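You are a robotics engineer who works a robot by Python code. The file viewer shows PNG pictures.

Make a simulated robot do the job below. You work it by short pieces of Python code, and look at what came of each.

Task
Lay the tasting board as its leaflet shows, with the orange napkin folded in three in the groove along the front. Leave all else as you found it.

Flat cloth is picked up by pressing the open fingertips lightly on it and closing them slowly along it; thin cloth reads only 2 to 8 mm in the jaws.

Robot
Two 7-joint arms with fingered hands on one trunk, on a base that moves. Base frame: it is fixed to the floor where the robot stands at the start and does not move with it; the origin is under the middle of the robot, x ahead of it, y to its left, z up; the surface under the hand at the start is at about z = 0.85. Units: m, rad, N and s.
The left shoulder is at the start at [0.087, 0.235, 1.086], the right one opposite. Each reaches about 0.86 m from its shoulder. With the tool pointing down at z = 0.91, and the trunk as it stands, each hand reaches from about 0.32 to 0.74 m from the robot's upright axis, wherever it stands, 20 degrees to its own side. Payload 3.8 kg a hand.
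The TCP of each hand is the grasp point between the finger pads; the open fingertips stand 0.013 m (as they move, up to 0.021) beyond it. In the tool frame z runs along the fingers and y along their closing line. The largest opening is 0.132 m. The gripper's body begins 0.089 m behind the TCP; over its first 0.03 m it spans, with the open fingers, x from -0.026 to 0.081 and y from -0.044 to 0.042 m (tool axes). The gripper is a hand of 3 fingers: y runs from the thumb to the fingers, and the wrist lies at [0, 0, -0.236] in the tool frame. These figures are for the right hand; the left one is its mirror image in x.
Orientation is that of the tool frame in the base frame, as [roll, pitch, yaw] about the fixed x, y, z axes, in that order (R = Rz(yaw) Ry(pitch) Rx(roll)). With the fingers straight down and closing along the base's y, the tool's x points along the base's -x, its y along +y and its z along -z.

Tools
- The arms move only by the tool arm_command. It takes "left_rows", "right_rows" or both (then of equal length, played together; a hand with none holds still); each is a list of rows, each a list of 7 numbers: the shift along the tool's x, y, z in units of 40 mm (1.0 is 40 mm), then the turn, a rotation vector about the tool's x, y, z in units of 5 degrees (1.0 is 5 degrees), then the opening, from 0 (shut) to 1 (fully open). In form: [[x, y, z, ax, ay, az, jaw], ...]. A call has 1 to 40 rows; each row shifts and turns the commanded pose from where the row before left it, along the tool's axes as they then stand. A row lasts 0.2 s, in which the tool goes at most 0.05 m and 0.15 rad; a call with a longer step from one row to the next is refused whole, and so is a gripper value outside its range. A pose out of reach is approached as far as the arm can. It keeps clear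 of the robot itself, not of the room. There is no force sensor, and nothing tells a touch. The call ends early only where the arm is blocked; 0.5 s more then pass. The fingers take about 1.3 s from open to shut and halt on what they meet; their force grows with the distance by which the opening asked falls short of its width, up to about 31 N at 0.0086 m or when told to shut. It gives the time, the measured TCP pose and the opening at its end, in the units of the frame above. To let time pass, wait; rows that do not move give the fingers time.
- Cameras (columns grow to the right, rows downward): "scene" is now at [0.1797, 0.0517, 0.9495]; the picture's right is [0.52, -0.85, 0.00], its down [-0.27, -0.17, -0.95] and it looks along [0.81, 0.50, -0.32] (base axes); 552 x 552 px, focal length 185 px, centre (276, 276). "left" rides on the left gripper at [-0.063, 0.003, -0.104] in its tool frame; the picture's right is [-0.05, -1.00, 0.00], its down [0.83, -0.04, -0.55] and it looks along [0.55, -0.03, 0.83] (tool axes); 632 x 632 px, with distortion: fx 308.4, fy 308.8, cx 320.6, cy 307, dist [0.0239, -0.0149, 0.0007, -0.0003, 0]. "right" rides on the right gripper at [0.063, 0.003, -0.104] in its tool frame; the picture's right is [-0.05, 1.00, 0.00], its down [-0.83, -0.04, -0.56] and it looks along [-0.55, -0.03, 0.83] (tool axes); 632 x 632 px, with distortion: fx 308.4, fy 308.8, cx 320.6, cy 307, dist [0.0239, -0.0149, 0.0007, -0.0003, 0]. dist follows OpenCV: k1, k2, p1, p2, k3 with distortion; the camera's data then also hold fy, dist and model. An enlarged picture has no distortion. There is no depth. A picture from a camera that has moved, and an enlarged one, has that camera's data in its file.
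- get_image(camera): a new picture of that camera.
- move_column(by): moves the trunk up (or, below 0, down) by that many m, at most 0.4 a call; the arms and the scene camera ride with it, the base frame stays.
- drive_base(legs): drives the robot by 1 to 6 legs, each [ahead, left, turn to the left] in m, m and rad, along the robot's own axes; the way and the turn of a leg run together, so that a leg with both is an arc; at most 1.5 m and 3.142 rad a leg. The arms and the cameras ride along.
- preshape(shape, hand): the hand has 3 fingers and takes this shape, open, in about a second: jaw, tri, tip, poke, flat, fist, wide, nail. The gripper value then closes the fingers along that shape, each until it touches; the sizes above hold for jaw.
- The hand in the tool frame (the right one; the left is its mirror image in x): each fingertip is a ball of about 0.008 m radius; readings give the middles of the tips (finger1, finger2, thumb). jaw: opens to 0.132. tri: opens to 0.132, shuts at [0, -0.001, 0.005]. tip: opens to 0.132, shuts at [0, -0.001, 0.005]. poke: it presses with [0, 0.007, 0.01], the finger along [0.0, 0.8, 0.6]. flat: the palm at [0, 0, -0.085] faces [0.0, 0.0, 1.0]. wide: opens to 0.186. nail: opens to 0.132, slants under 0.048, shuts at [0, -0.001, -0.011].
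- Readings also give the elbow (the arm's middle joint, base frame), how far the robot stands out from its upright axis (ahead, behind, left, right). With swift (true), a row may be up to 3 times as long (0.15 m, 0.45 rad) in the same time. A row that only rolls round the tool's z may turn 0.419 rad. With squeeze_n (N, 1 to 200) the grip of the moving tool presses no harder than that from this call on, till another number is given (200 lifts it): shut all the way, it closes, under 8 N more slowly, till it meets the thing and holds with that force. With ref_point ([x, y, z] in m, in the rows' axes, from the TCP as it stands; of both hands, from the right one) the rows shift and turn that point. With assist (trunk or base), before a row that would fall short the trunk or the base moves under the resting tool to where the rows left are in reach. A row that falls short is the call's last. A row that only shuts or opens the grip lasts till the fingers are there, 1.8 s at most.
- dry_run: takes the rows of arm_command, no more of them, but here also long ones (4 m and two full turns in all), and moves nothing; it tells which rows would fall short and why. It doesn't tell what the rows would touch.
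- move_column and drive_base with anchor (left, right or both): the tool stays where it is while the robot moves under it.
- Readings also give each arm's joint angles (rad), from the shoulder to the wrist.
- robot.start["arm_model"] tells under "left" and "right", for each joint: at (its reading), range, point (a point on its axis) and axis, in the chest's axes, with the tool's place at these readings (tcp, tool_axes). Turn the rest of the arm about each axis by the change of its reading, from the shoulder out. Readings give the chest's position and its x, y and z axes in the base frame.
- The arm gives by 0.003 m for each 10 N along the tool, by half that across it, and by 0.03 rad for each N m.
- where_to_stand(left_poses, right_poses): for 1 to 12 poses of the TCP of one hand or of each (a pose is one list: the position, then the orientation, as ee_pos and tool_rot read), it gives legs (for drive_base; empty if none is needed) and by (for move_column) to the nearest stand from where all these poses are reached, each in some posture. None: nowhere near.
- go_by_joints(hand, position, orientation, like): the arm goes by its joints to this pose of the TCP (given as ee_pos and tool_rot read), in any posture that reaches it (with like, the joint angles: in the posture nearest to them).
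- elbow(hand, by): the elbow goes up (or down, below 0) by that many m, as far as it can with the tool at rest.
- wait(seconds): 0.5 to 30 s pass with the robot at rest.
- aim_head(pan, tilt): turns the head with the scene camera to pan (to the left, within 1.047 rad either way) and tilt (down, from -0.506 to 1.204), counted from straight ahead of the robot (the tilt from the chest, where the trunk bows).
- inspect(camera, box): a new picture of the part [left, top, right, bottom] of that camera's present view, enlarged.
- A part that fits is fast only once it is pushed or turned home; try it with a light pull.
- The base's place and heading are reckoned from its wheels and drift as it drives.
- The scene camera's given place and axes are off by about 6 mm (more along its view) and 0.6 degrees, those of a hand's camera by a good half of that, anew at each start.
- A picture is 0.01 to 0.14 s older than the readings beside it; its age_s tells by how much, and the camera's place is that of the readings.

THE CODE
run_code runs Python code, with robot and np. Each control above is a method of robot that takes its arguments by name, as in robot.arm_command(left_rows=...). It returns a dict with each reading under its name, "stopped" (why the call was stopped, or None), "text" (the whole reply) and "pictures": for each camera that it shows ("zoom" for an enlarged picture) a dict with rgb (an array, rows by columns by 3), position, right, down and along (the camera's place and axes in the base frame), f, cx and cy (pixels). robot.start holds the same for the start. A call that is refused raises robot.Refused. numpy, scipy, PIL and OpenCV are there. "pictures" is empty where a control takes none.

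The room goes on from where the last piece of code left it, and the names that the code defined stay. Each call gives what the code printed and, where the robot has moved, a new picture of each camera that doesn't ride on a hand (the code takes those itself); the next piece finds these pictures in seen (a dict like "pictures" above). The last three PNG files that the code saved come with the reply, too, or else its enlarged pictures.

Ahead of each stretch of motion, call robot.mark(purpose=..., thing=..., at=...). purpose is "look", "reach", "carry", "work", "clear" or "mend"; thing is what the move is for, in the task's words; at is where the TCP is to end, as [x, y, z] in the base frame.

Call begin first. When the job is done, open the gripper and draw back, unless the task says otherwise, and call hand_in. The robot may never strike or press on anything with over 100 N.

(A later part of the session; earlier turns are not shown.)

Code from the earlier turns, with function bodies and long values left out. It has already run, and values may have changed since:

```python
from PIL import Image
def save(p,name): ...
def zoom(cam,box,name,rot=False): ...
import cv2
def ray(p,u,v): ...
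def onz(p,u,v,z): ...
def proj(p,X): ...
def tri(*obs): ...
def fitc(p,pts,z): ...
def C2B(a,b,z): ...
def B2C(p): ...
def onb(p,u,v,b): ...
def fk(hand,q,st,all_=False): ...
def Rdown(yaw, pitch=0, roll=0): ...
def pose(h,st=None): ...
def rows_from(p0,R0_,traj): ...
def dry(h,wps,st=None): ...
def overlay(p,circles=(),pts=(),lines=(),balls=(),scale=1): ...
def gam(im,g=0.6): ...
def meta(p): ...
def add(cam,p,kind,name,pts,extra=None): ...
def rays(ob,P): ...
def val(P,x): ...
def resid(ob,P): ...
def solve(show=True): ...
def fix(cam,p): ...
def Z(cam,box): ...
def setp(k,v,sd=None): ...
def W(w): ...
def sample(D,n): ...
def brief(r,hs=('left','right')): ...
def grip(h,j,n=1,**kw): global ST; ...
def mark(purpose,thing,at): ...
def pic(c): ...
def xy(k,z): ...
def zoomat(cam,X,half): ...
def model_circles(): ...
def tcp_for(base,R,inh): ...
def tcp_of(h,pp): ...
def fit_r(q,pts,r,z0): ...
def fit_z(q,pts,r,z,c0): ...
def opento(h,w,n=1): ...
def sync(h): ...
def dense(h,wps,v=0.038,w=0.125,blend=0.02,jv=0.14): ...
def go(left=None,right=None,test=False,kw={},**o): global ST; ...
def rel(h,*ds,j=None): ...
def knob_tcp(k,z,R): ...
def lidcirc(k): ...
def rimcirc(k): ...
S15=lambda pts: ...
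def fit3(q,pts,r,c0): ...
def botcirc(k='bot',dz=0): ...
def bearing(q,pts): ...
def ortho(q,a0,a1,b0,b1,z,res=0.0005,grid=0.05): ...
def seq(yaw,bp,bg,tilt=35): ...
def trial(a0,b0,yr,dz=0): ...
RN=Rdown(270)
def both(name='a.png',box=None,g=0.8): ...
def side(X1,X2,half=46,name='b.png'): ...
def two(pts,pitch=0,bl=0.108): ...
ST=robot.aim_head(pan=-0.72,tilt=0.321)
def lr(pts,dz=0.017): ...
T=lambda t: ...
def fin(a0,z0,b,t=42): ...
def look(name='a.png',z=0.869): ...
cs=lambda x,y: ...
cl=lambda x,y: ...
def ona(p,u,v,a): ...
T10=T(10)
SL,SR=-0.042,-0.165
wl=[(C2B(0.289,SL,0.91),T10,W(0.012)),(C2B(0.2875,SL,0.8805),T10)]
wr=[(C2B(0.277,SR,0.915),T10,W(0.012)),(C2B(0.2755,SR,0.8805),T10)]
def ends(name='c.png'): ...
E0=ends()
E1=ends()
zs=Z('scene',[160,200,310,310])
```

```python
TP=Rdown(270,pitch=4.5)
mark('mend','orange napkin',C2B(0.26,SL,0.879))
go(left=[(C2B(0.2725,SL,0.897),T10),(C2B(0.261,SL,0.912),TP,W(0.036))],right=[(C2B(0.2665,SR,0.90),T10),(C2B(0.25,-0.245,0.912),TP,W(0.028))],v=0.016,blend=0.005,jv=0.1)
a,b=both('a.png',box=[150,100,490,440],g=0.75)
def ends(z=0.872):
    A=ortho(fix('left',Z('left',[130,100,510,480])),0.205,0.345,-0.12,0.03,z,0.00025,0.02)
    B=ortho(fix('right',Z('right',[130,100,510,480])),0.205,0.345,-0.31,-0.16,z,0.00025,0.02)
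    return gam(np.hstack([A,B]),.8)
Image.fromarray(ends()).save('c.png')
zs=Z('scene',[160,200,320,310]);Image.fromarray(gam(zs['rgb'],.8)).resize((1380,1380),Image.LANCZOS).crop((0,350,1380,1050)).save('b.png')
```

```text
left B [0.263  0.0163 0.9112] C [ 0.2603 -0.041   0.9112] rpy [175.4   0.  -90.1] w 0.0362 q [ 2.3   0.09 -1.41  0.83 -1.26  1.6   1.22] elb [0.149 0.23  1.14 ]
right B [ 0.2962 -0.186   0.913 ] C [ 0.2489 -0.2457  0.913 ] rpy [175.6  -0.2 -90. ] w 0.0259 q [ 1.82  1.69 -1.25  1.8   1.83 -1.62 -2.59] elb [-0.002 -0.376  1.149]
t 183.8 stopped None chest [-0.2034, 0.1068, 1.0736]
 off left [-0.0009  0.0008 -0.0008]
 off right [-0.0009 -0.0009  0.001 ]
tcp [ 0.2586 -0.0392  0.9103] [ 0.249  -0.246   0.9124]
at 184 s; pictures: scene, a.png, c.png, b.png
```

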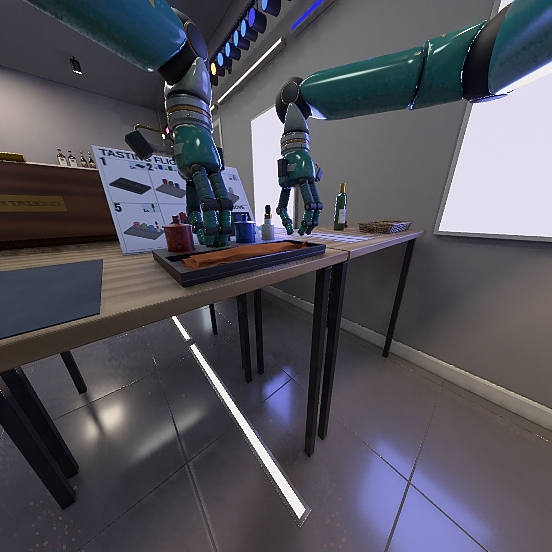

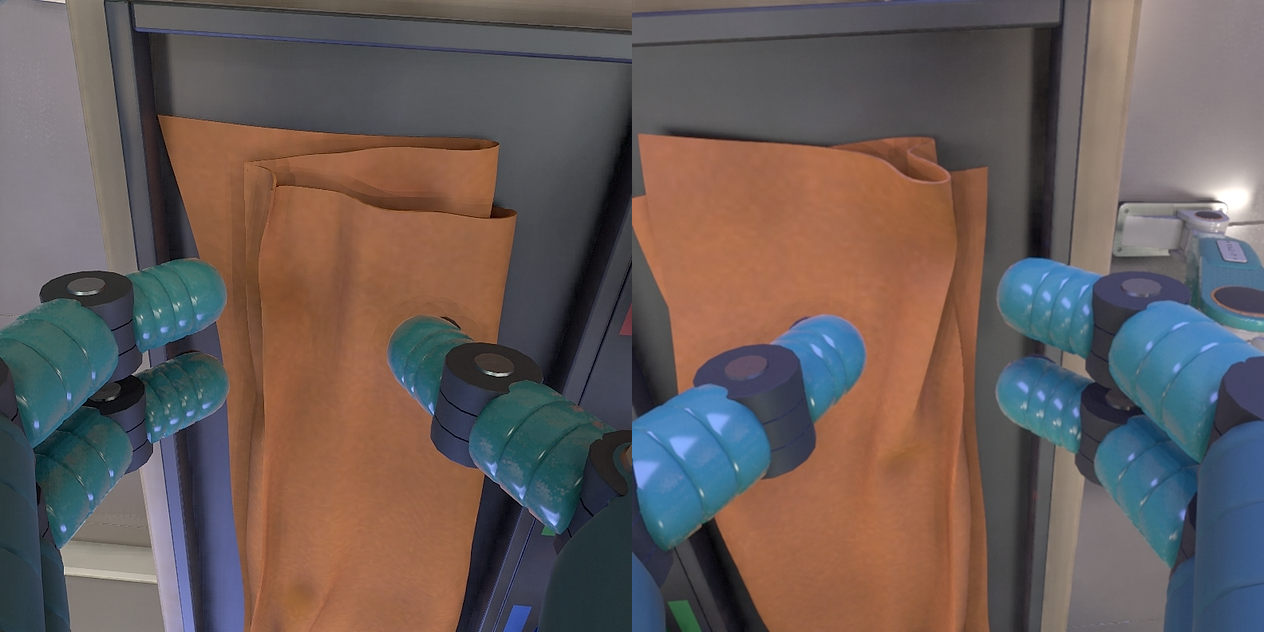

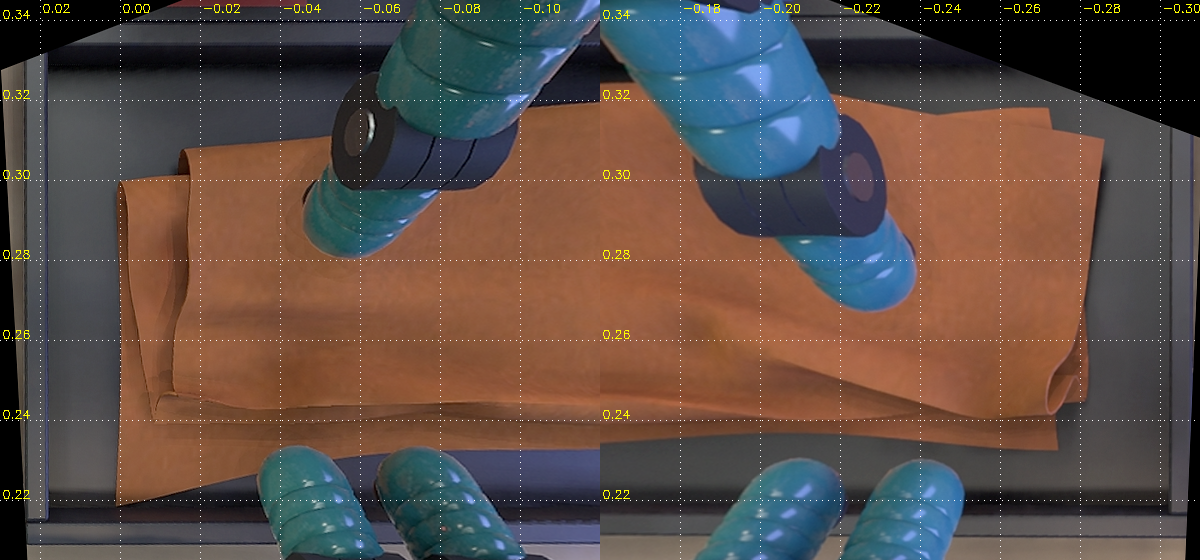

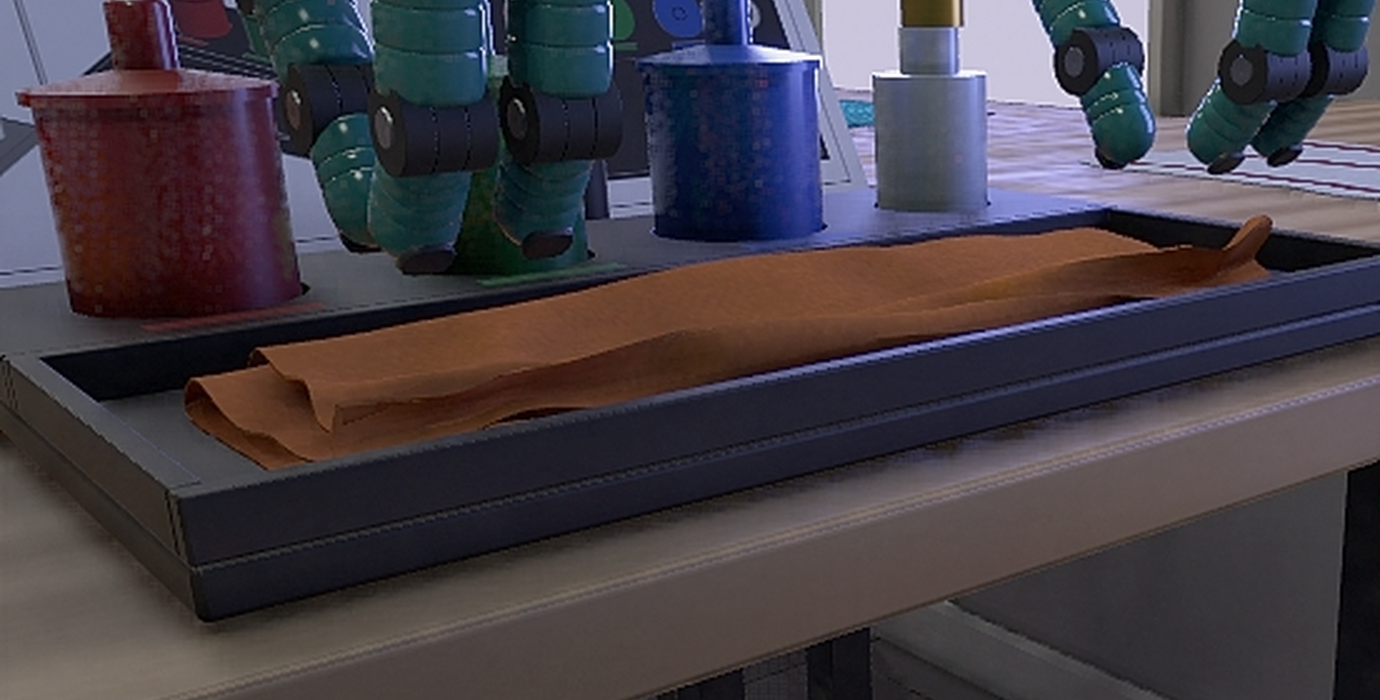

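```python
def thumb_fixed(a_th,b,w,z,R=TP,j=None):
    # TCP that keeps the thumb's middle at a_th for opening w
    y=(w+0.017)/2
    return (C2B(a_th-y+0.0004,b,z),R,W(max(w,0)) if j is None else j)
go(left=[thumb_fixed(0.2835,SL,0.036,0.895),thumb_fixed(0.2835,SL,0.036,0.8772)],v=0.008,blend=0.003)
a0=Z('left',[200,150,440,390])
go(left=[thumb_fixed(0.2835,SL,0.016,0.8768)],v=0.004,blend=0.001,jv=0.035)
print(ST['left_fingertips'])
a1=Z('left',[200,150,440,390]);Image.fromarray(gam(np.hstack([a0['rgb'],a1['rgb']]),.75)).save('a.png')
zs=Z('scene',[160,216,252,308]);Image.fromarray(cv2.resize(gam(zs['rgb'],.7),None,fx=2.5,fy=2.5,interpolation=cv2.INTER_CUBIC)[300:1000]).save('b.png')
```

```text
left B [0.26   0.0156 0.8784] C [ 0.2572 -0.041   0.8784] rpy [175.7   0.  -90. ] w 0.0368 q [ 2.25  0.09 -1.44  0.89 -1.29  1.55  1.26] elb [0.158 0.234 1.123]
t 185.6 stopped None chest [-0.2037, 0.107, 1.0737]
 off left [-0.0004  0.0009  0.0012]
left B [0.2691 0.0175 0.8769] C [ 0.2665 -0.0412  0.8769] rpy [175.4  -0.  -90. ] w 0.0167 q [ 2.25  0.08 -1.44  0.82 -1.29  1.56  1.21] elb [0.152 0.23  1.121]
t 187.8 stopped None chest [-0.2038, 0.1068, 1.0737]
 off left [-0.0011  0.0006  0.0001]
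[[-0.0118, 0.016, 0.0052], [0.0134, 0.0154, 0.0052], [0.0001, -0.0149, 0.0037]]
at 188 s; pictures: scene, a.png, b.png
```

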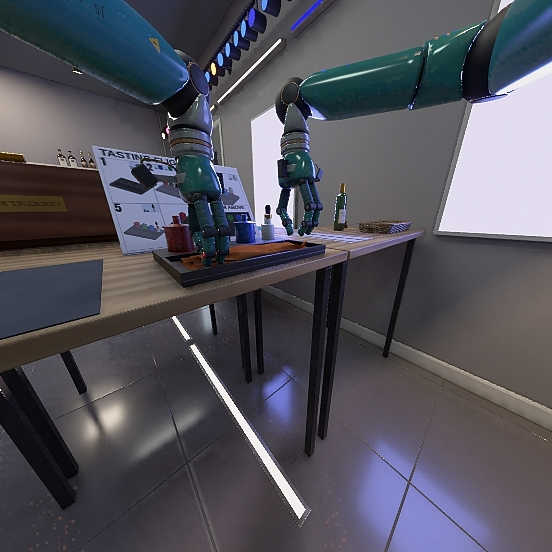

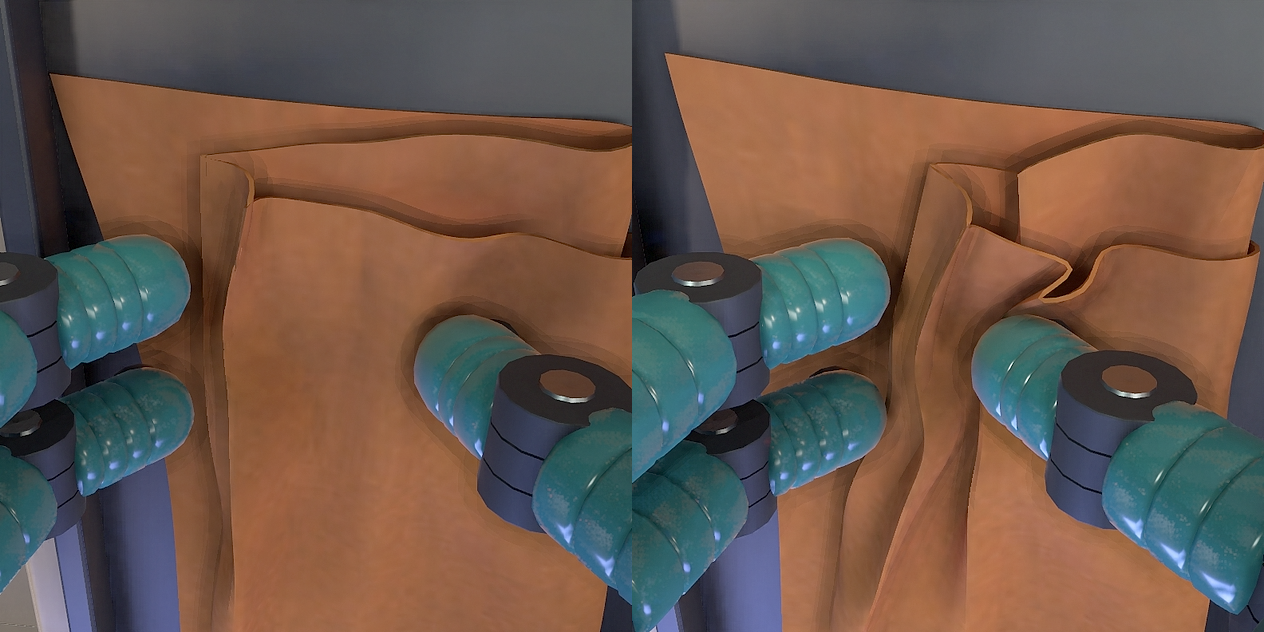

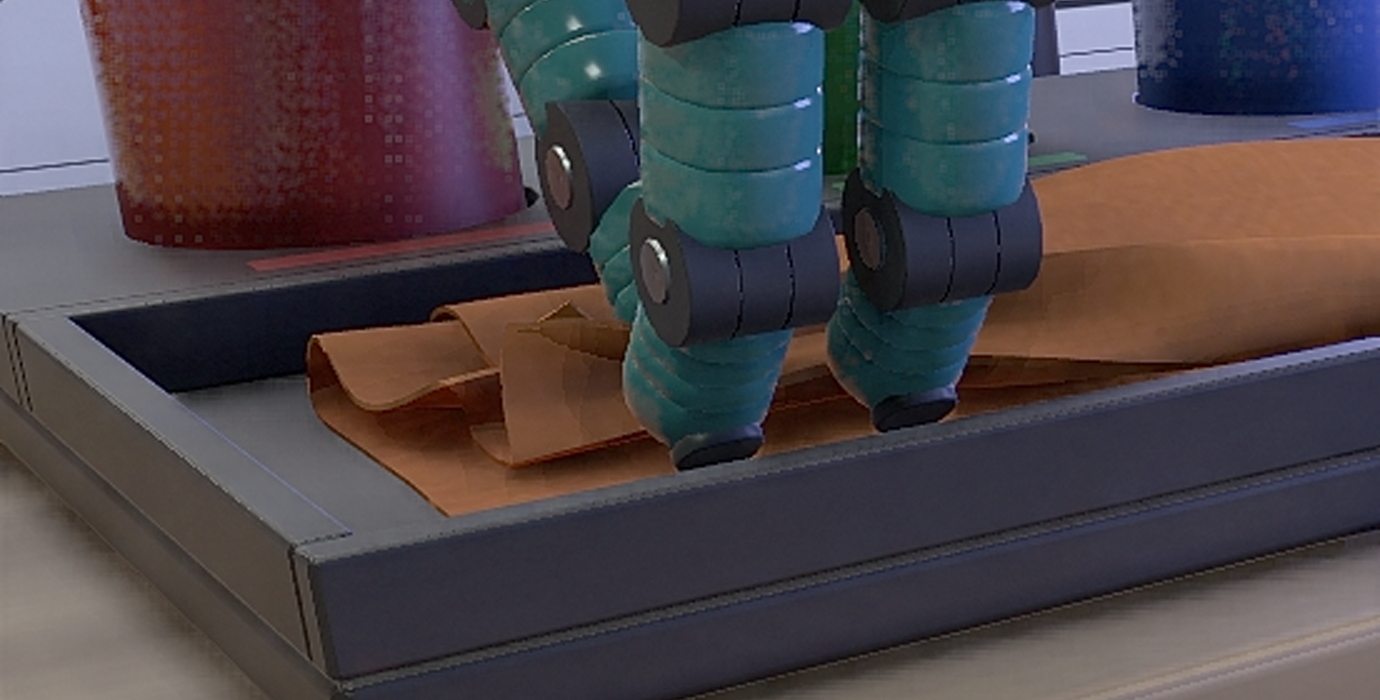

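```python
ql,qs=fix('left',a1),fix('scene',zs)
cs=lambda x,y:(x/2.5,(y+300)/2.5)
for n,u,v in (('nose',(298,164),(510,465)),('fin',(339,226),(508,328)),('top ruck',(438,267),(566,302)),('mid ruck',(378,170),(497,370))):
    X,e=tri((ql,*u),(qs,*cs(*v)));print(n,B2C(X),np.round(e,4))
p,R=tcp_of('left',a1);print([B2C(p+R@np.array(t)) for t in ST['left_fingertips']])
za=Z('left',[265,205,385,325]);zb2=zoomat('right',C2B(0.265,-0.05,0.875),53)
Image.fromarray(gam(np.hstack([za['rgb'],zb2['rgb']]),.7)).save('a.png')
```

```text
nose [ 0.2622 -0.0101  0.8654] [0.0015 0.0015]
fin [ 0.2693 -0.0141  0.879 ] [0.0014 0.0014]
top ruck [ 0.2831 -0.0226  0.877 ] [0.0013 0.0013]
mid ruck [ 0.2734 -0.0108  0.8728] [0.0013 0.0013]
[array([ 0.2476, -0.0285,  0.8733]), array([ 0.2482, -0.0537,  0.8733]), array([ 0.2785, -0.0405,  0.8723])]
at 188 s; pictures: a.png
```

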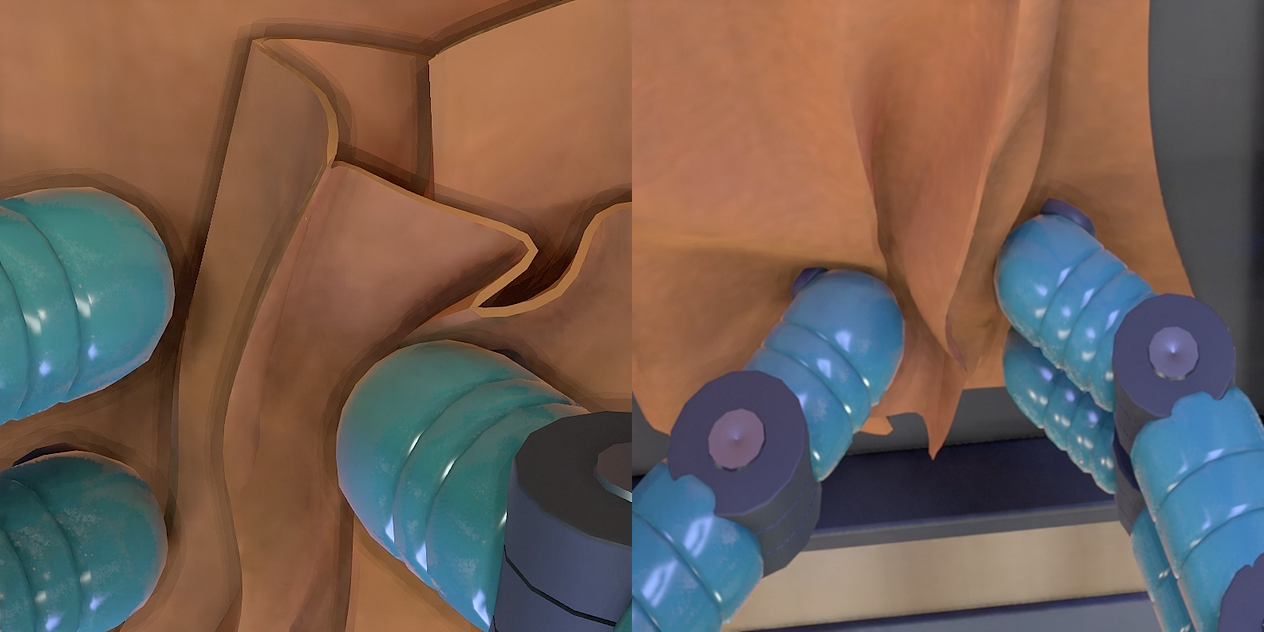

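```python
go(left=[thumb_fixed(0.282,SL,0.010,0.8795),thumb_fixed(0.281,SL,0.004,0.8802)],v=0.0015,blend=0.0005,jv=0.03)
a0=Z('left',[240,190,400,350]);print(ST['left_fingertips'])
grip('left',0.0,squeeze_n=18)
a1=Z('left',[240,190,400,350]);Image.fromarray(gam(np.hstack([a0['rgb'],a1['rgb']]),.75)).save('a.png')
zs=Z('scene',[160,216,252,308]);Image.fromarray(cv2.resize(gam(zs['rgb'],.7),None,fx=2.5,fy=2.5,interpolation=cv2.INTER_CUBIC)[300:1000]).save('b.png')
Image.fromarray(gam(zoomat('right',C2B(0.265,-0.05,0.875),53)['rgb'],.7)).save('c.png')
```

```text
left B [0.2725 0.0187 0.8778] C [ 0.2701 -0.0407  0.8778] rpy [175.4   0.1 -90. ] w 0.007 q [ 2.25  0.06 -1.44  0.79 -1.29  1.56  1.19] elb [0.152 0.226 1.119]
t 189.6 stopped None chest [-0.2035, 0.1068, 1.0737]
 off left [-0.0011  0.0011 -0.0024]
[[-0.012, 0.0072, 0.0031], [0.0119, 0.0062, 0.0025], [-0.0001, -0.0052, 0.0004]]
left B [0.2736 0.0186 0.8785] C [ 0.2711 -0.0411  0.8785] rpy [175.4   0.1 -90.1] w 0.0041 q [ 2.25  0.06 -1.44  0.78 -1.29  1.57  1.18] elb [0.152 0.224 1.12 ]
t 190.3 stopped None chest [-0.2034, 0.1067, 1.0736]
[[-0.0122, 0.0073, 0.0042], [0.0119, 0.0062, 0.0025], [-0.0001, -0.0052, 0.0004]]
at 190 s; pictures: scene, a.png, b.png, c.png
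```

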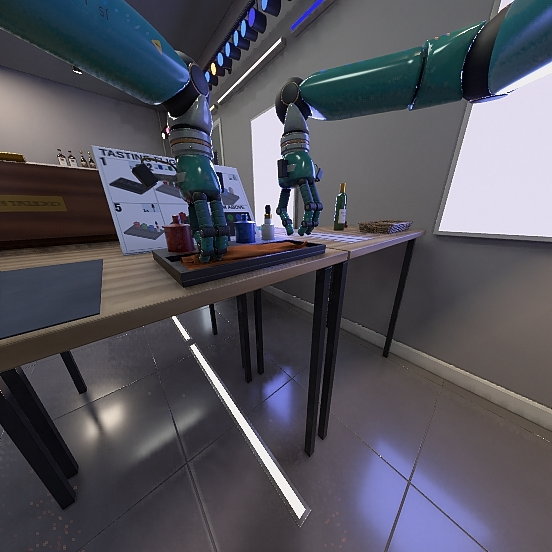

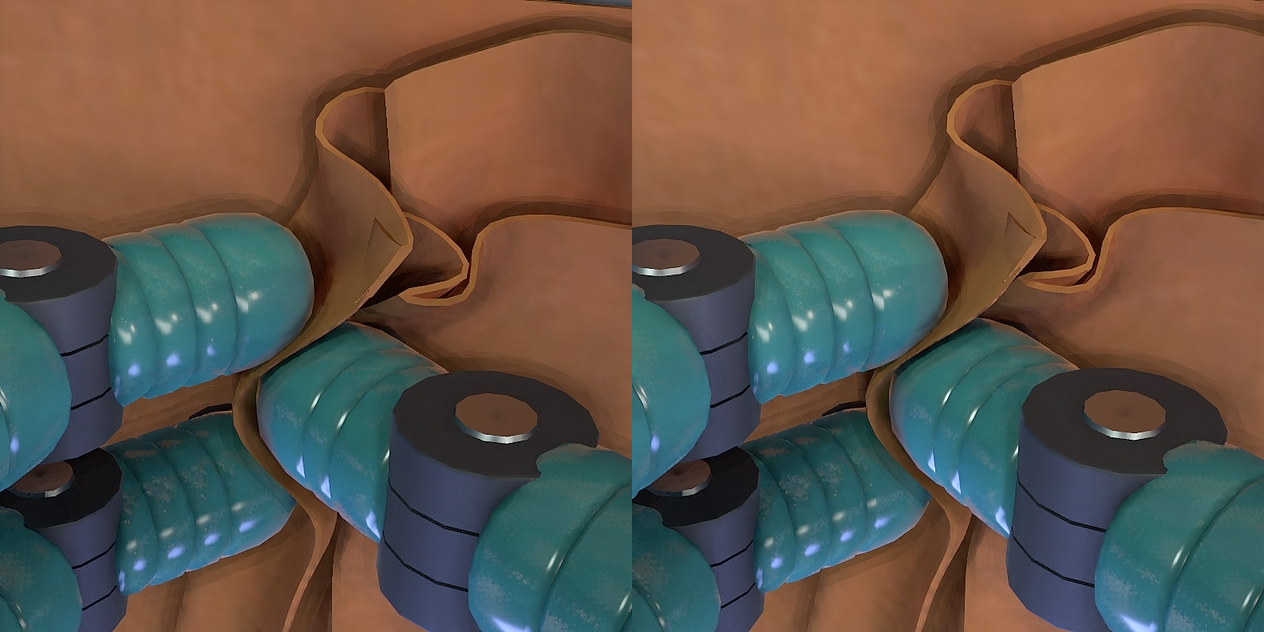

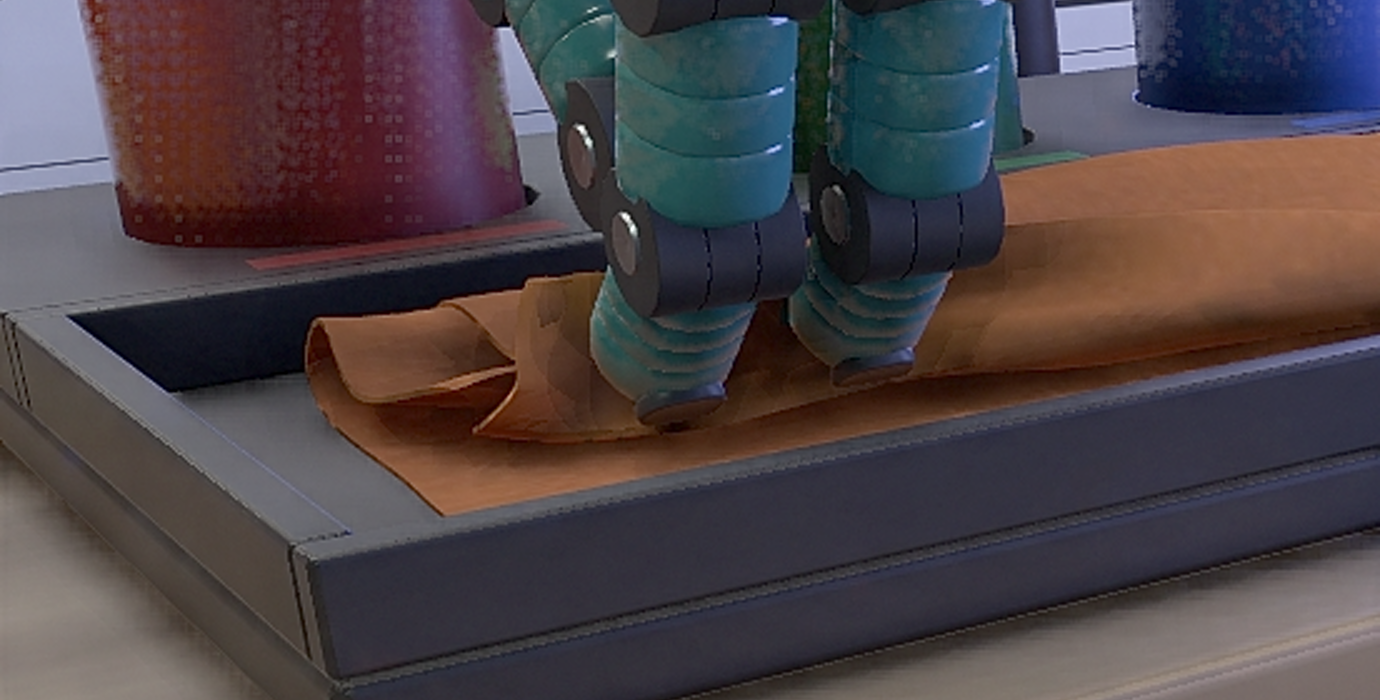

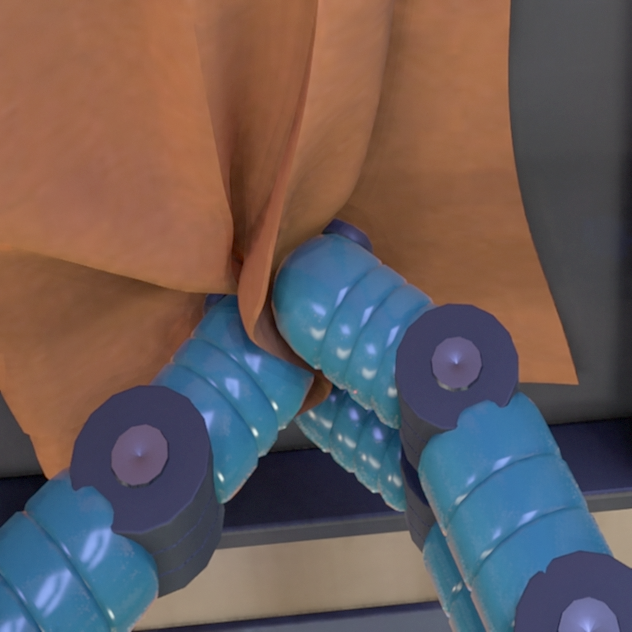

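```python
zs=Z('scene',[236,200,328,292]);Image.fromarray(cv2.resize(gam(zs['rgb'],.7),None,fx=2.5,fy=2.5,interpolation=cv2.INTER_CUBIC)[300:1000]).save('b.png')
zl=zoomat('left',C2B(0.25,-0.23,0.875),53);zr=Z('right',[260,150,440,330])
Image.fromarray(gam(np.hstack([zl['rgb'],zr['rgb']]),.7)).save('a.png')
Image.fromarray(ends(0.874)).save('c.png')
```

```text
at 190 s; pictures: b.png, a.png, c.png
```

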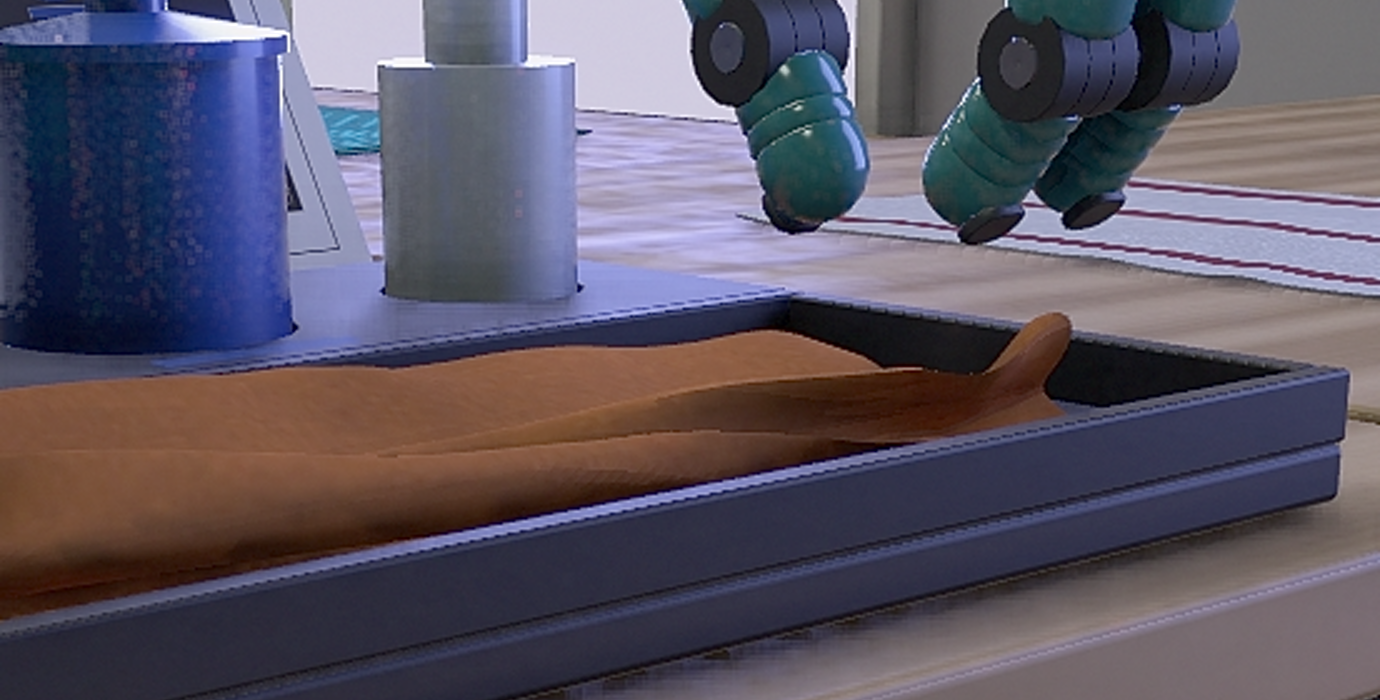

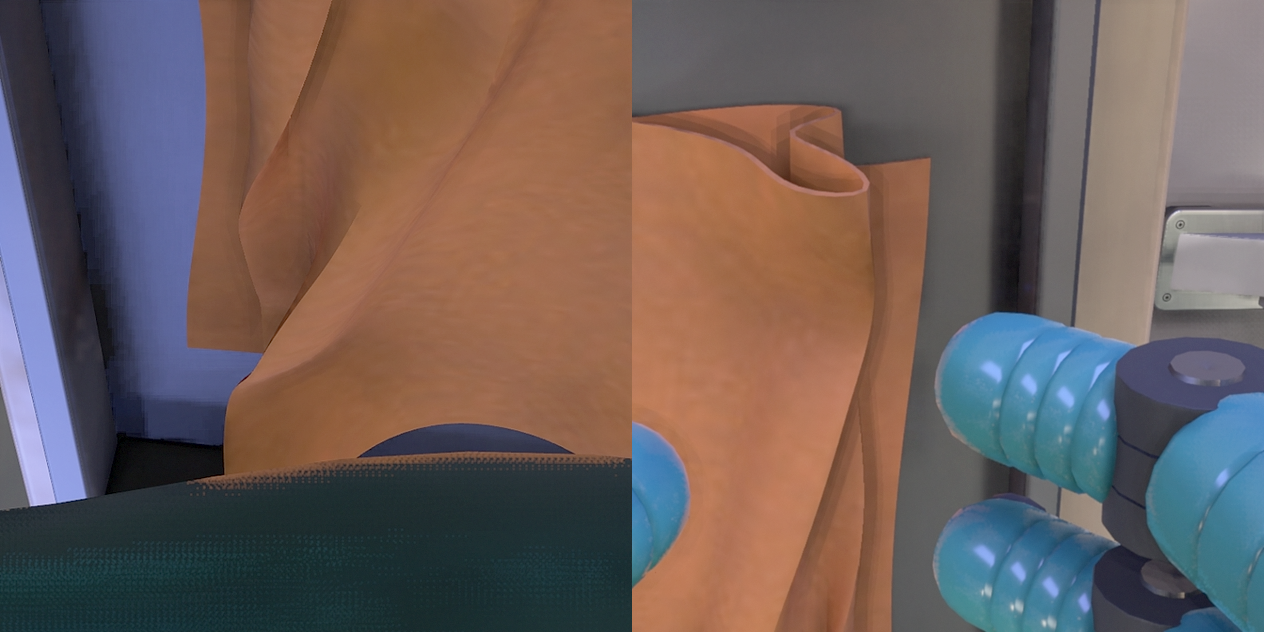

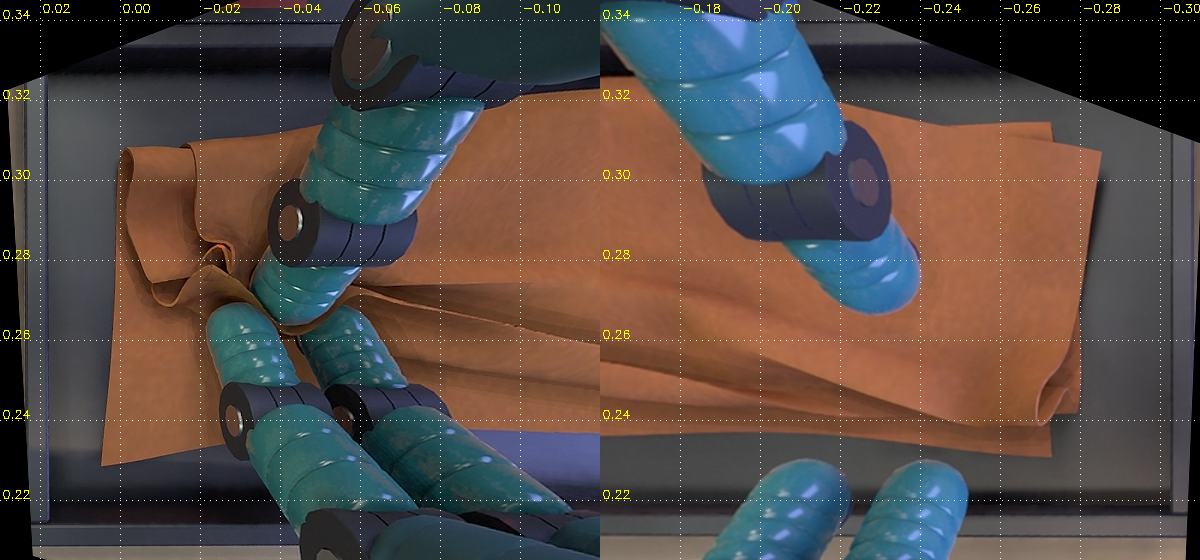

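```python
SR=-0.243
go(right=[thumb_fixed(0.2655,SR,0.018,0.895),thumb_fixed(0.2655,SR,0.018,0.8778)],v=0.007,blend=0.003)
a0=Z('right',[230,180,410,360]);print(ST['right_fingertips'])
go(right=[thumb_fixed(0.2645,SR,0.011,0.8776),thumb_fixed(0.263,SR,0.004,0.8778)],v=0.0015,blend=0.0005,jv=0.03)
grip('right',0.0,squeeze_n=18)
a1=Z('right',[230,180,410,360]);Image.fromarray(gam(np.hstack([a0['rgb'],a1['rgb']]),.75)).save('a.png')
zs=Z('scene',[236,200,328,292]);Image.fromarray(cv2.resize(gam(zs['rgb'],.7),None,fx=2.5,fy=2.5,interpolation=cv2.INTER_CUBIC)[300:1000]).save('b.png')
Image.fromarray(gam(zoomat('left',C2B(0.255,-0.22,0.875),53)['rgb'],.7)).save('c.png')
```

```text
right B [ 0.2941 -0.1833  0.8782] C [ 0.2475 -0.2426  0.8782] rpy [175.7  -0.2 -89.8] w 0.0158 q [ 1.75  1.68 -1.27  1.83  1.79 -1.53 -2.58] elb [ 0.002 -0.378  1.139]
t 192.2 stopped None chest [-0.2037, 0.107, 1.0737]
 off right [-0.001   0.0002  0.0004]
[[0.0126, 0.0163, 0.0061], [-0.0114, 0.0169, 0.0062], [0.0006, -0.0183, 0.004]]
right B [ 0.2985 -0.1823  0.8781] C [ 0.252  -0.2426  0.8781] rpy [175.6  -0.2 -89.8] w 0.005 q [ 1.75  1.67 -1.27  1.82  1.79 -1.54 -2.58] elb [ 0.003 -0.377  1.14 ]
t 193.9 stopped None chest [-0.2034, 0.1068, 1.0736]
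 off right [-0.001   0.0002  0.0003]
right B [ 0.2985 -0.1824  0.8782] C [ 0.2519 -0.2427  0.8782] rpy [175.6  -0.2 -89.8] w 0.002 q [ 1.75  1.67 -1.27  1.82  1.79 -1.54 -2.58] elb [ 0.002 -0.376  1.141]
t 194.6 stopped None chest [-0.2035, 0.1068, 1.0736]
[[0.0123, 0.0062, 0.0042], [-0.0122, 0.0057, 0.0031], [0.0002, -0.006, 0.0026]]
at 196 s; pictures: scene, a.png, b.png, c.png
```

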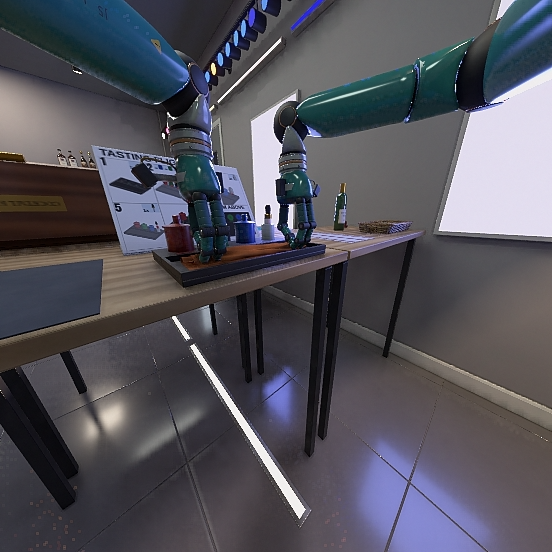

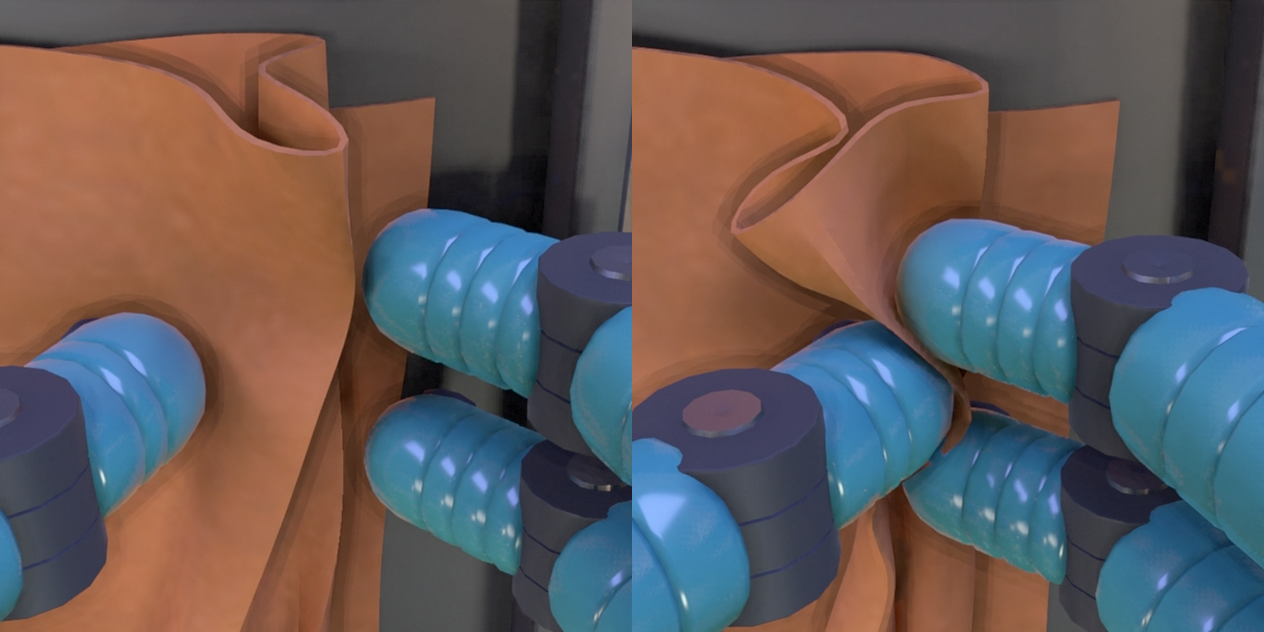

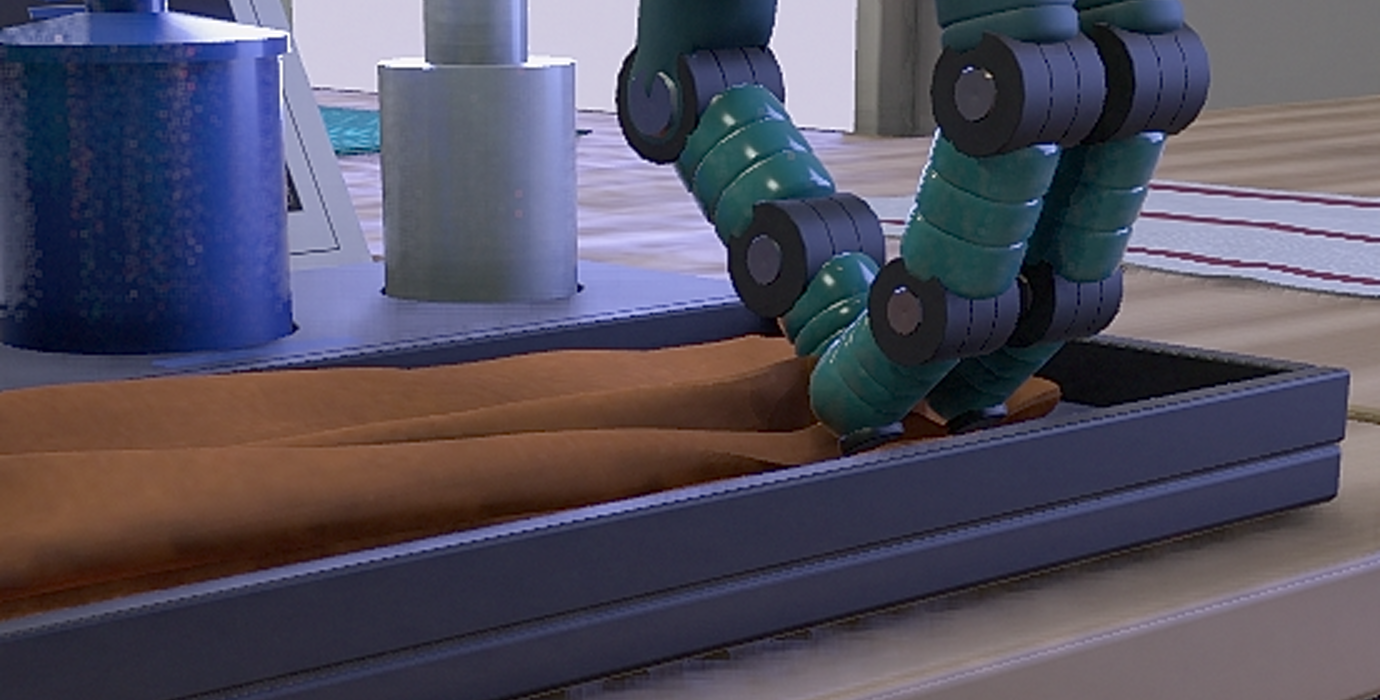

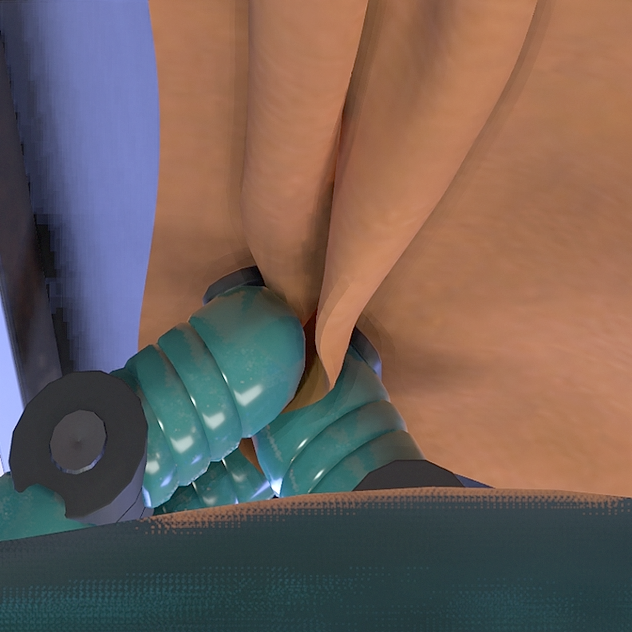

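```python
BL,BR=-0.0415,-0.243
go(left=[(C2B(0.280,BL,0.91),RN),(C2B(0.29,BL,0.955),RN),(C2B(0.27,BL,0.995),RN)],right=[(C2B(0.272,BR,0.912),RN),(C2B(0.29,BR,0.965),RN),(C2B(0.27,BR,1.012),RN)],v=0.008,blend=0.006)
print(ST['left_fingertips'],ST['right_fingertips'])
a,b=both('a.png',box=[130,90,510,470])
zs=Z('scene',[150,130,350,330]);Image.fromarray(gam(zs['rgb'],.8)).resize((1104,1104),Image.LANCZOS).save('b.png')
```

```text
left B [0.2716 0.0192 0.9939] C [ 0.2693 -0.04    0.9939] rpy [179.9  -0.2 -90.1] w 0.0041 q [ 2.43  0.11 -1.37  0.77 -1.25  1.69  1.2 ] elb [0.136 0.225 1.185]
right B [ 0.3149 -0.1785  1.0135] C [ 0.2688 -0.2424  1.0135] rpy [179.8  -0.2 -89.8] w 0.0013 q [ 1.95  1.64 -1.13  1.68  1.85 -1.83 -2.6 ] elb [ 0.011 -0.366  1.168]
t 200.7 stopped None chest [-0.2035, 0.1059, 1.0775]
 off left [-0.001   0.0013 -0.0011]
 off right [-0.0013  0.0003  0.0015]
[[-0.0122, 0.0073, 0.0042], [0.0119, 0.0062, 0.0025], [-0.0001, -0.0052, 0.0004]] [[0.0123, 0.0062, 0.0042], [-0.0126, 0.0055, 0.0039], [0.0002, -0.006, 0.0026]]
tcp [ 0.2683 -0.0404  0.9938] [ 0.2692 -0.2415  1.0127]
at 201 s; pictures: scene, a.png, b.png
```

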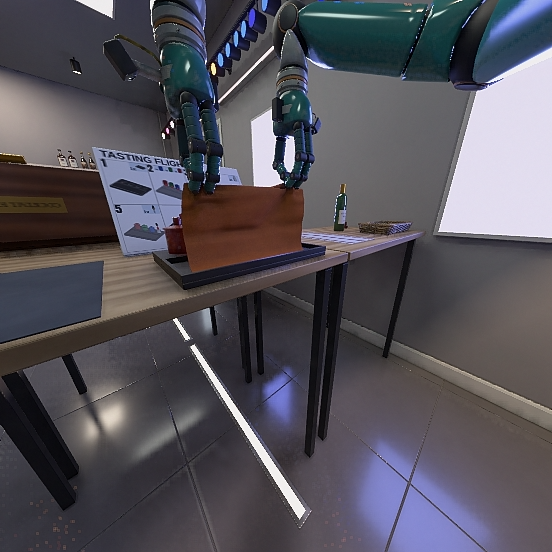

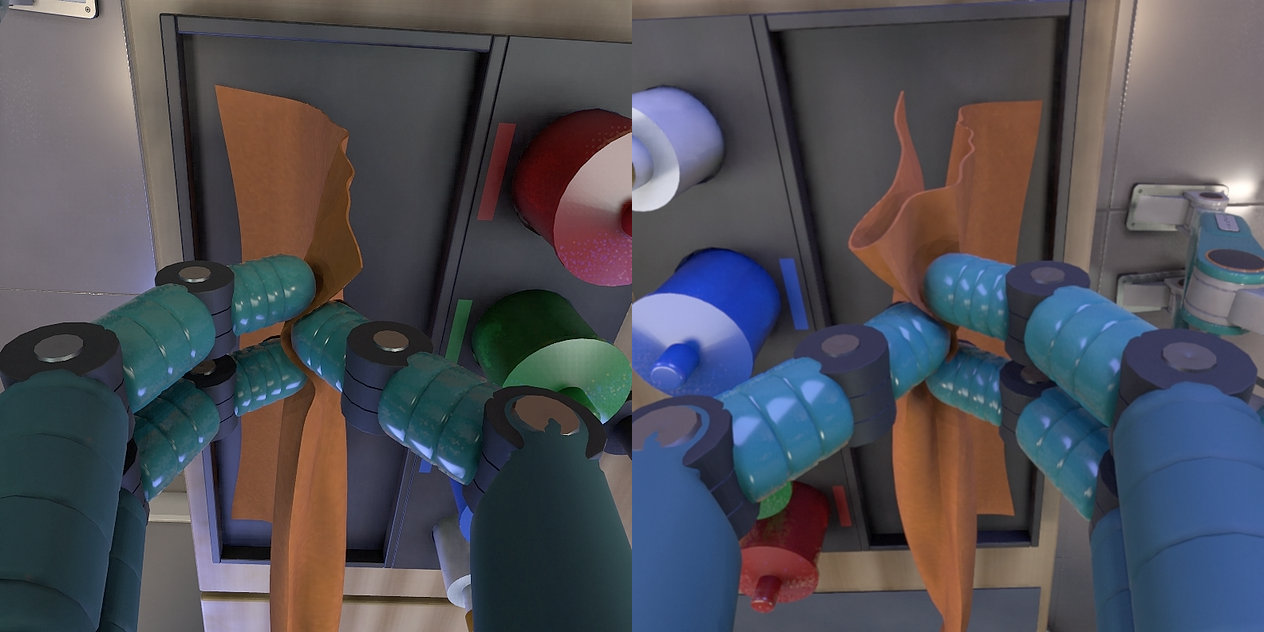

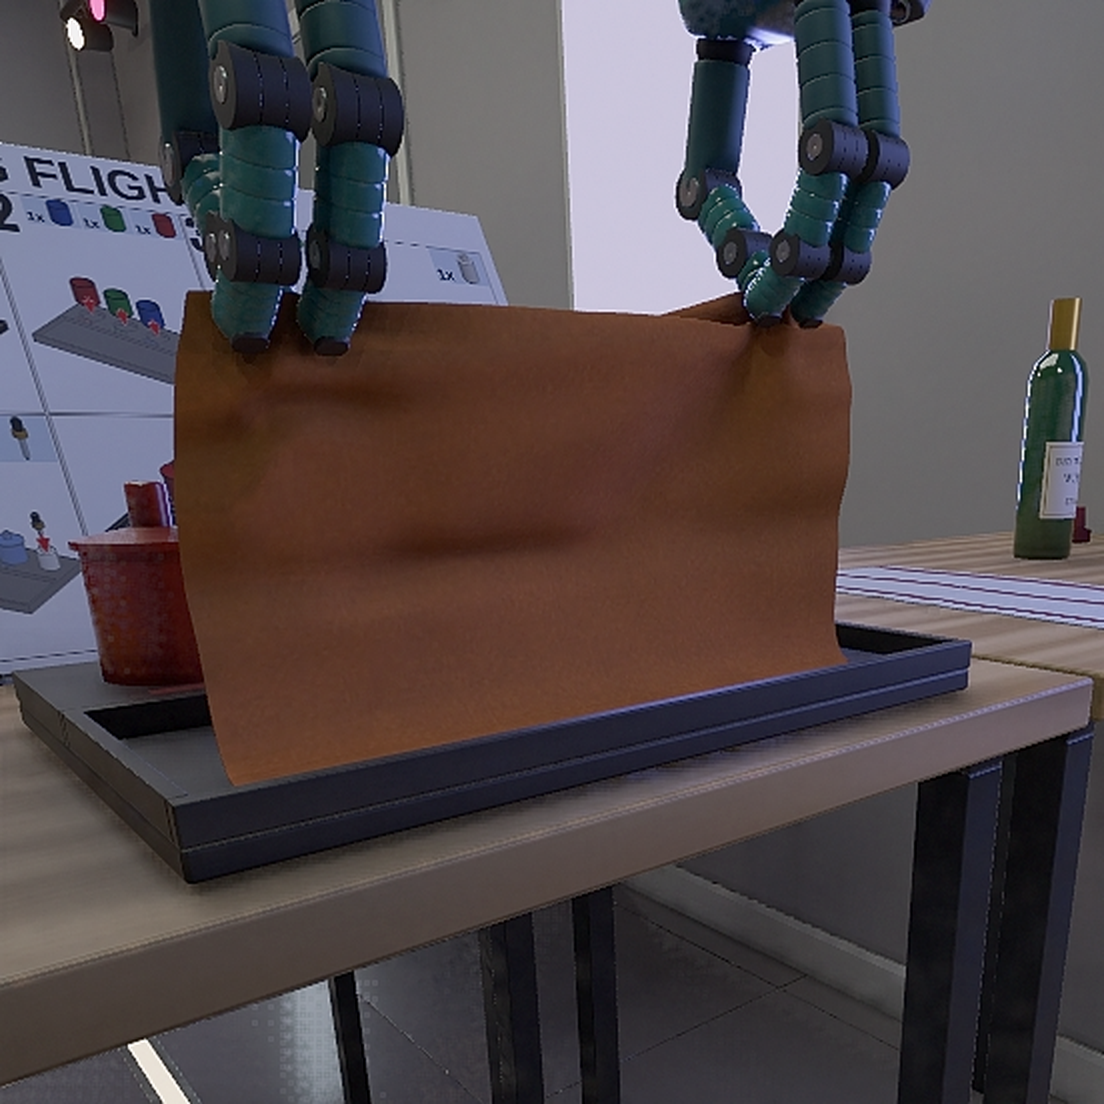

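```python
ql,qr,qs=fix('left',a),fix('right',b),fix('scene',zs)
print('L corner',B2C(onz(ql,215,85,0.863)),B2C(onz(qr,382,516,0.863)),'R corner',B2C(onz(qr,410,100,0.863)),B2C(onz(ql,232,519,0.863)))
print('L foot',B2C(onz(ql,310,103,0.866)),'R foot',B2C(onz(qr,328,106,0.866)))
print('walls',B2C(onz(ql,176,16,0.874)),B2C(onz(ql,494,36,0.874)),B2C(onz(qr,438,0,0.874)),B2C(onz(qr,135,16,0.874)))
X,e=tri((ql,361,268),(qs,93.5,146));print('L apex',B2C(X),e)
za=Z('left',[275,130,385,240]);zb2=Z('right',[245,130,355,240]);Image.fromarray(gam(np.hstack([za['rgb'],zb2['rgb']]),.7)).save('a.png')
za=Z('left',[240,370,410,540]);zb2=Z('right',[230,370,410,550]);Image.fromarray(gam(np.hstack([za['rgb'],zb2['rgb']]),.7)).save('b.png')
```

```text
L corner [ 0.2279 -0.0016  0.863 ] [ 0.2289 -0.0012  0.863 ] R corner [ 0.2236 -0.2718  0.863 ] [ 0.2251 -0.273   0.863 ]
L foot [ 0.2672 -0.0057  0.866 ] R foot [ 0.2595 -0.2714  0.866 ]
walls [0.2166 0.0215 0.874 ] [0.335  0.0218 0.874 ] [ 0.2166 -0.3071  0.874 ] [ 0.3332 -0.307   0.874 ]
L apex [ 0.2805 -0.0195  0.997 ] [0.001211895688925097, 0.0012118956889249888]
at 201 s; pictures: a.png, b.png
```

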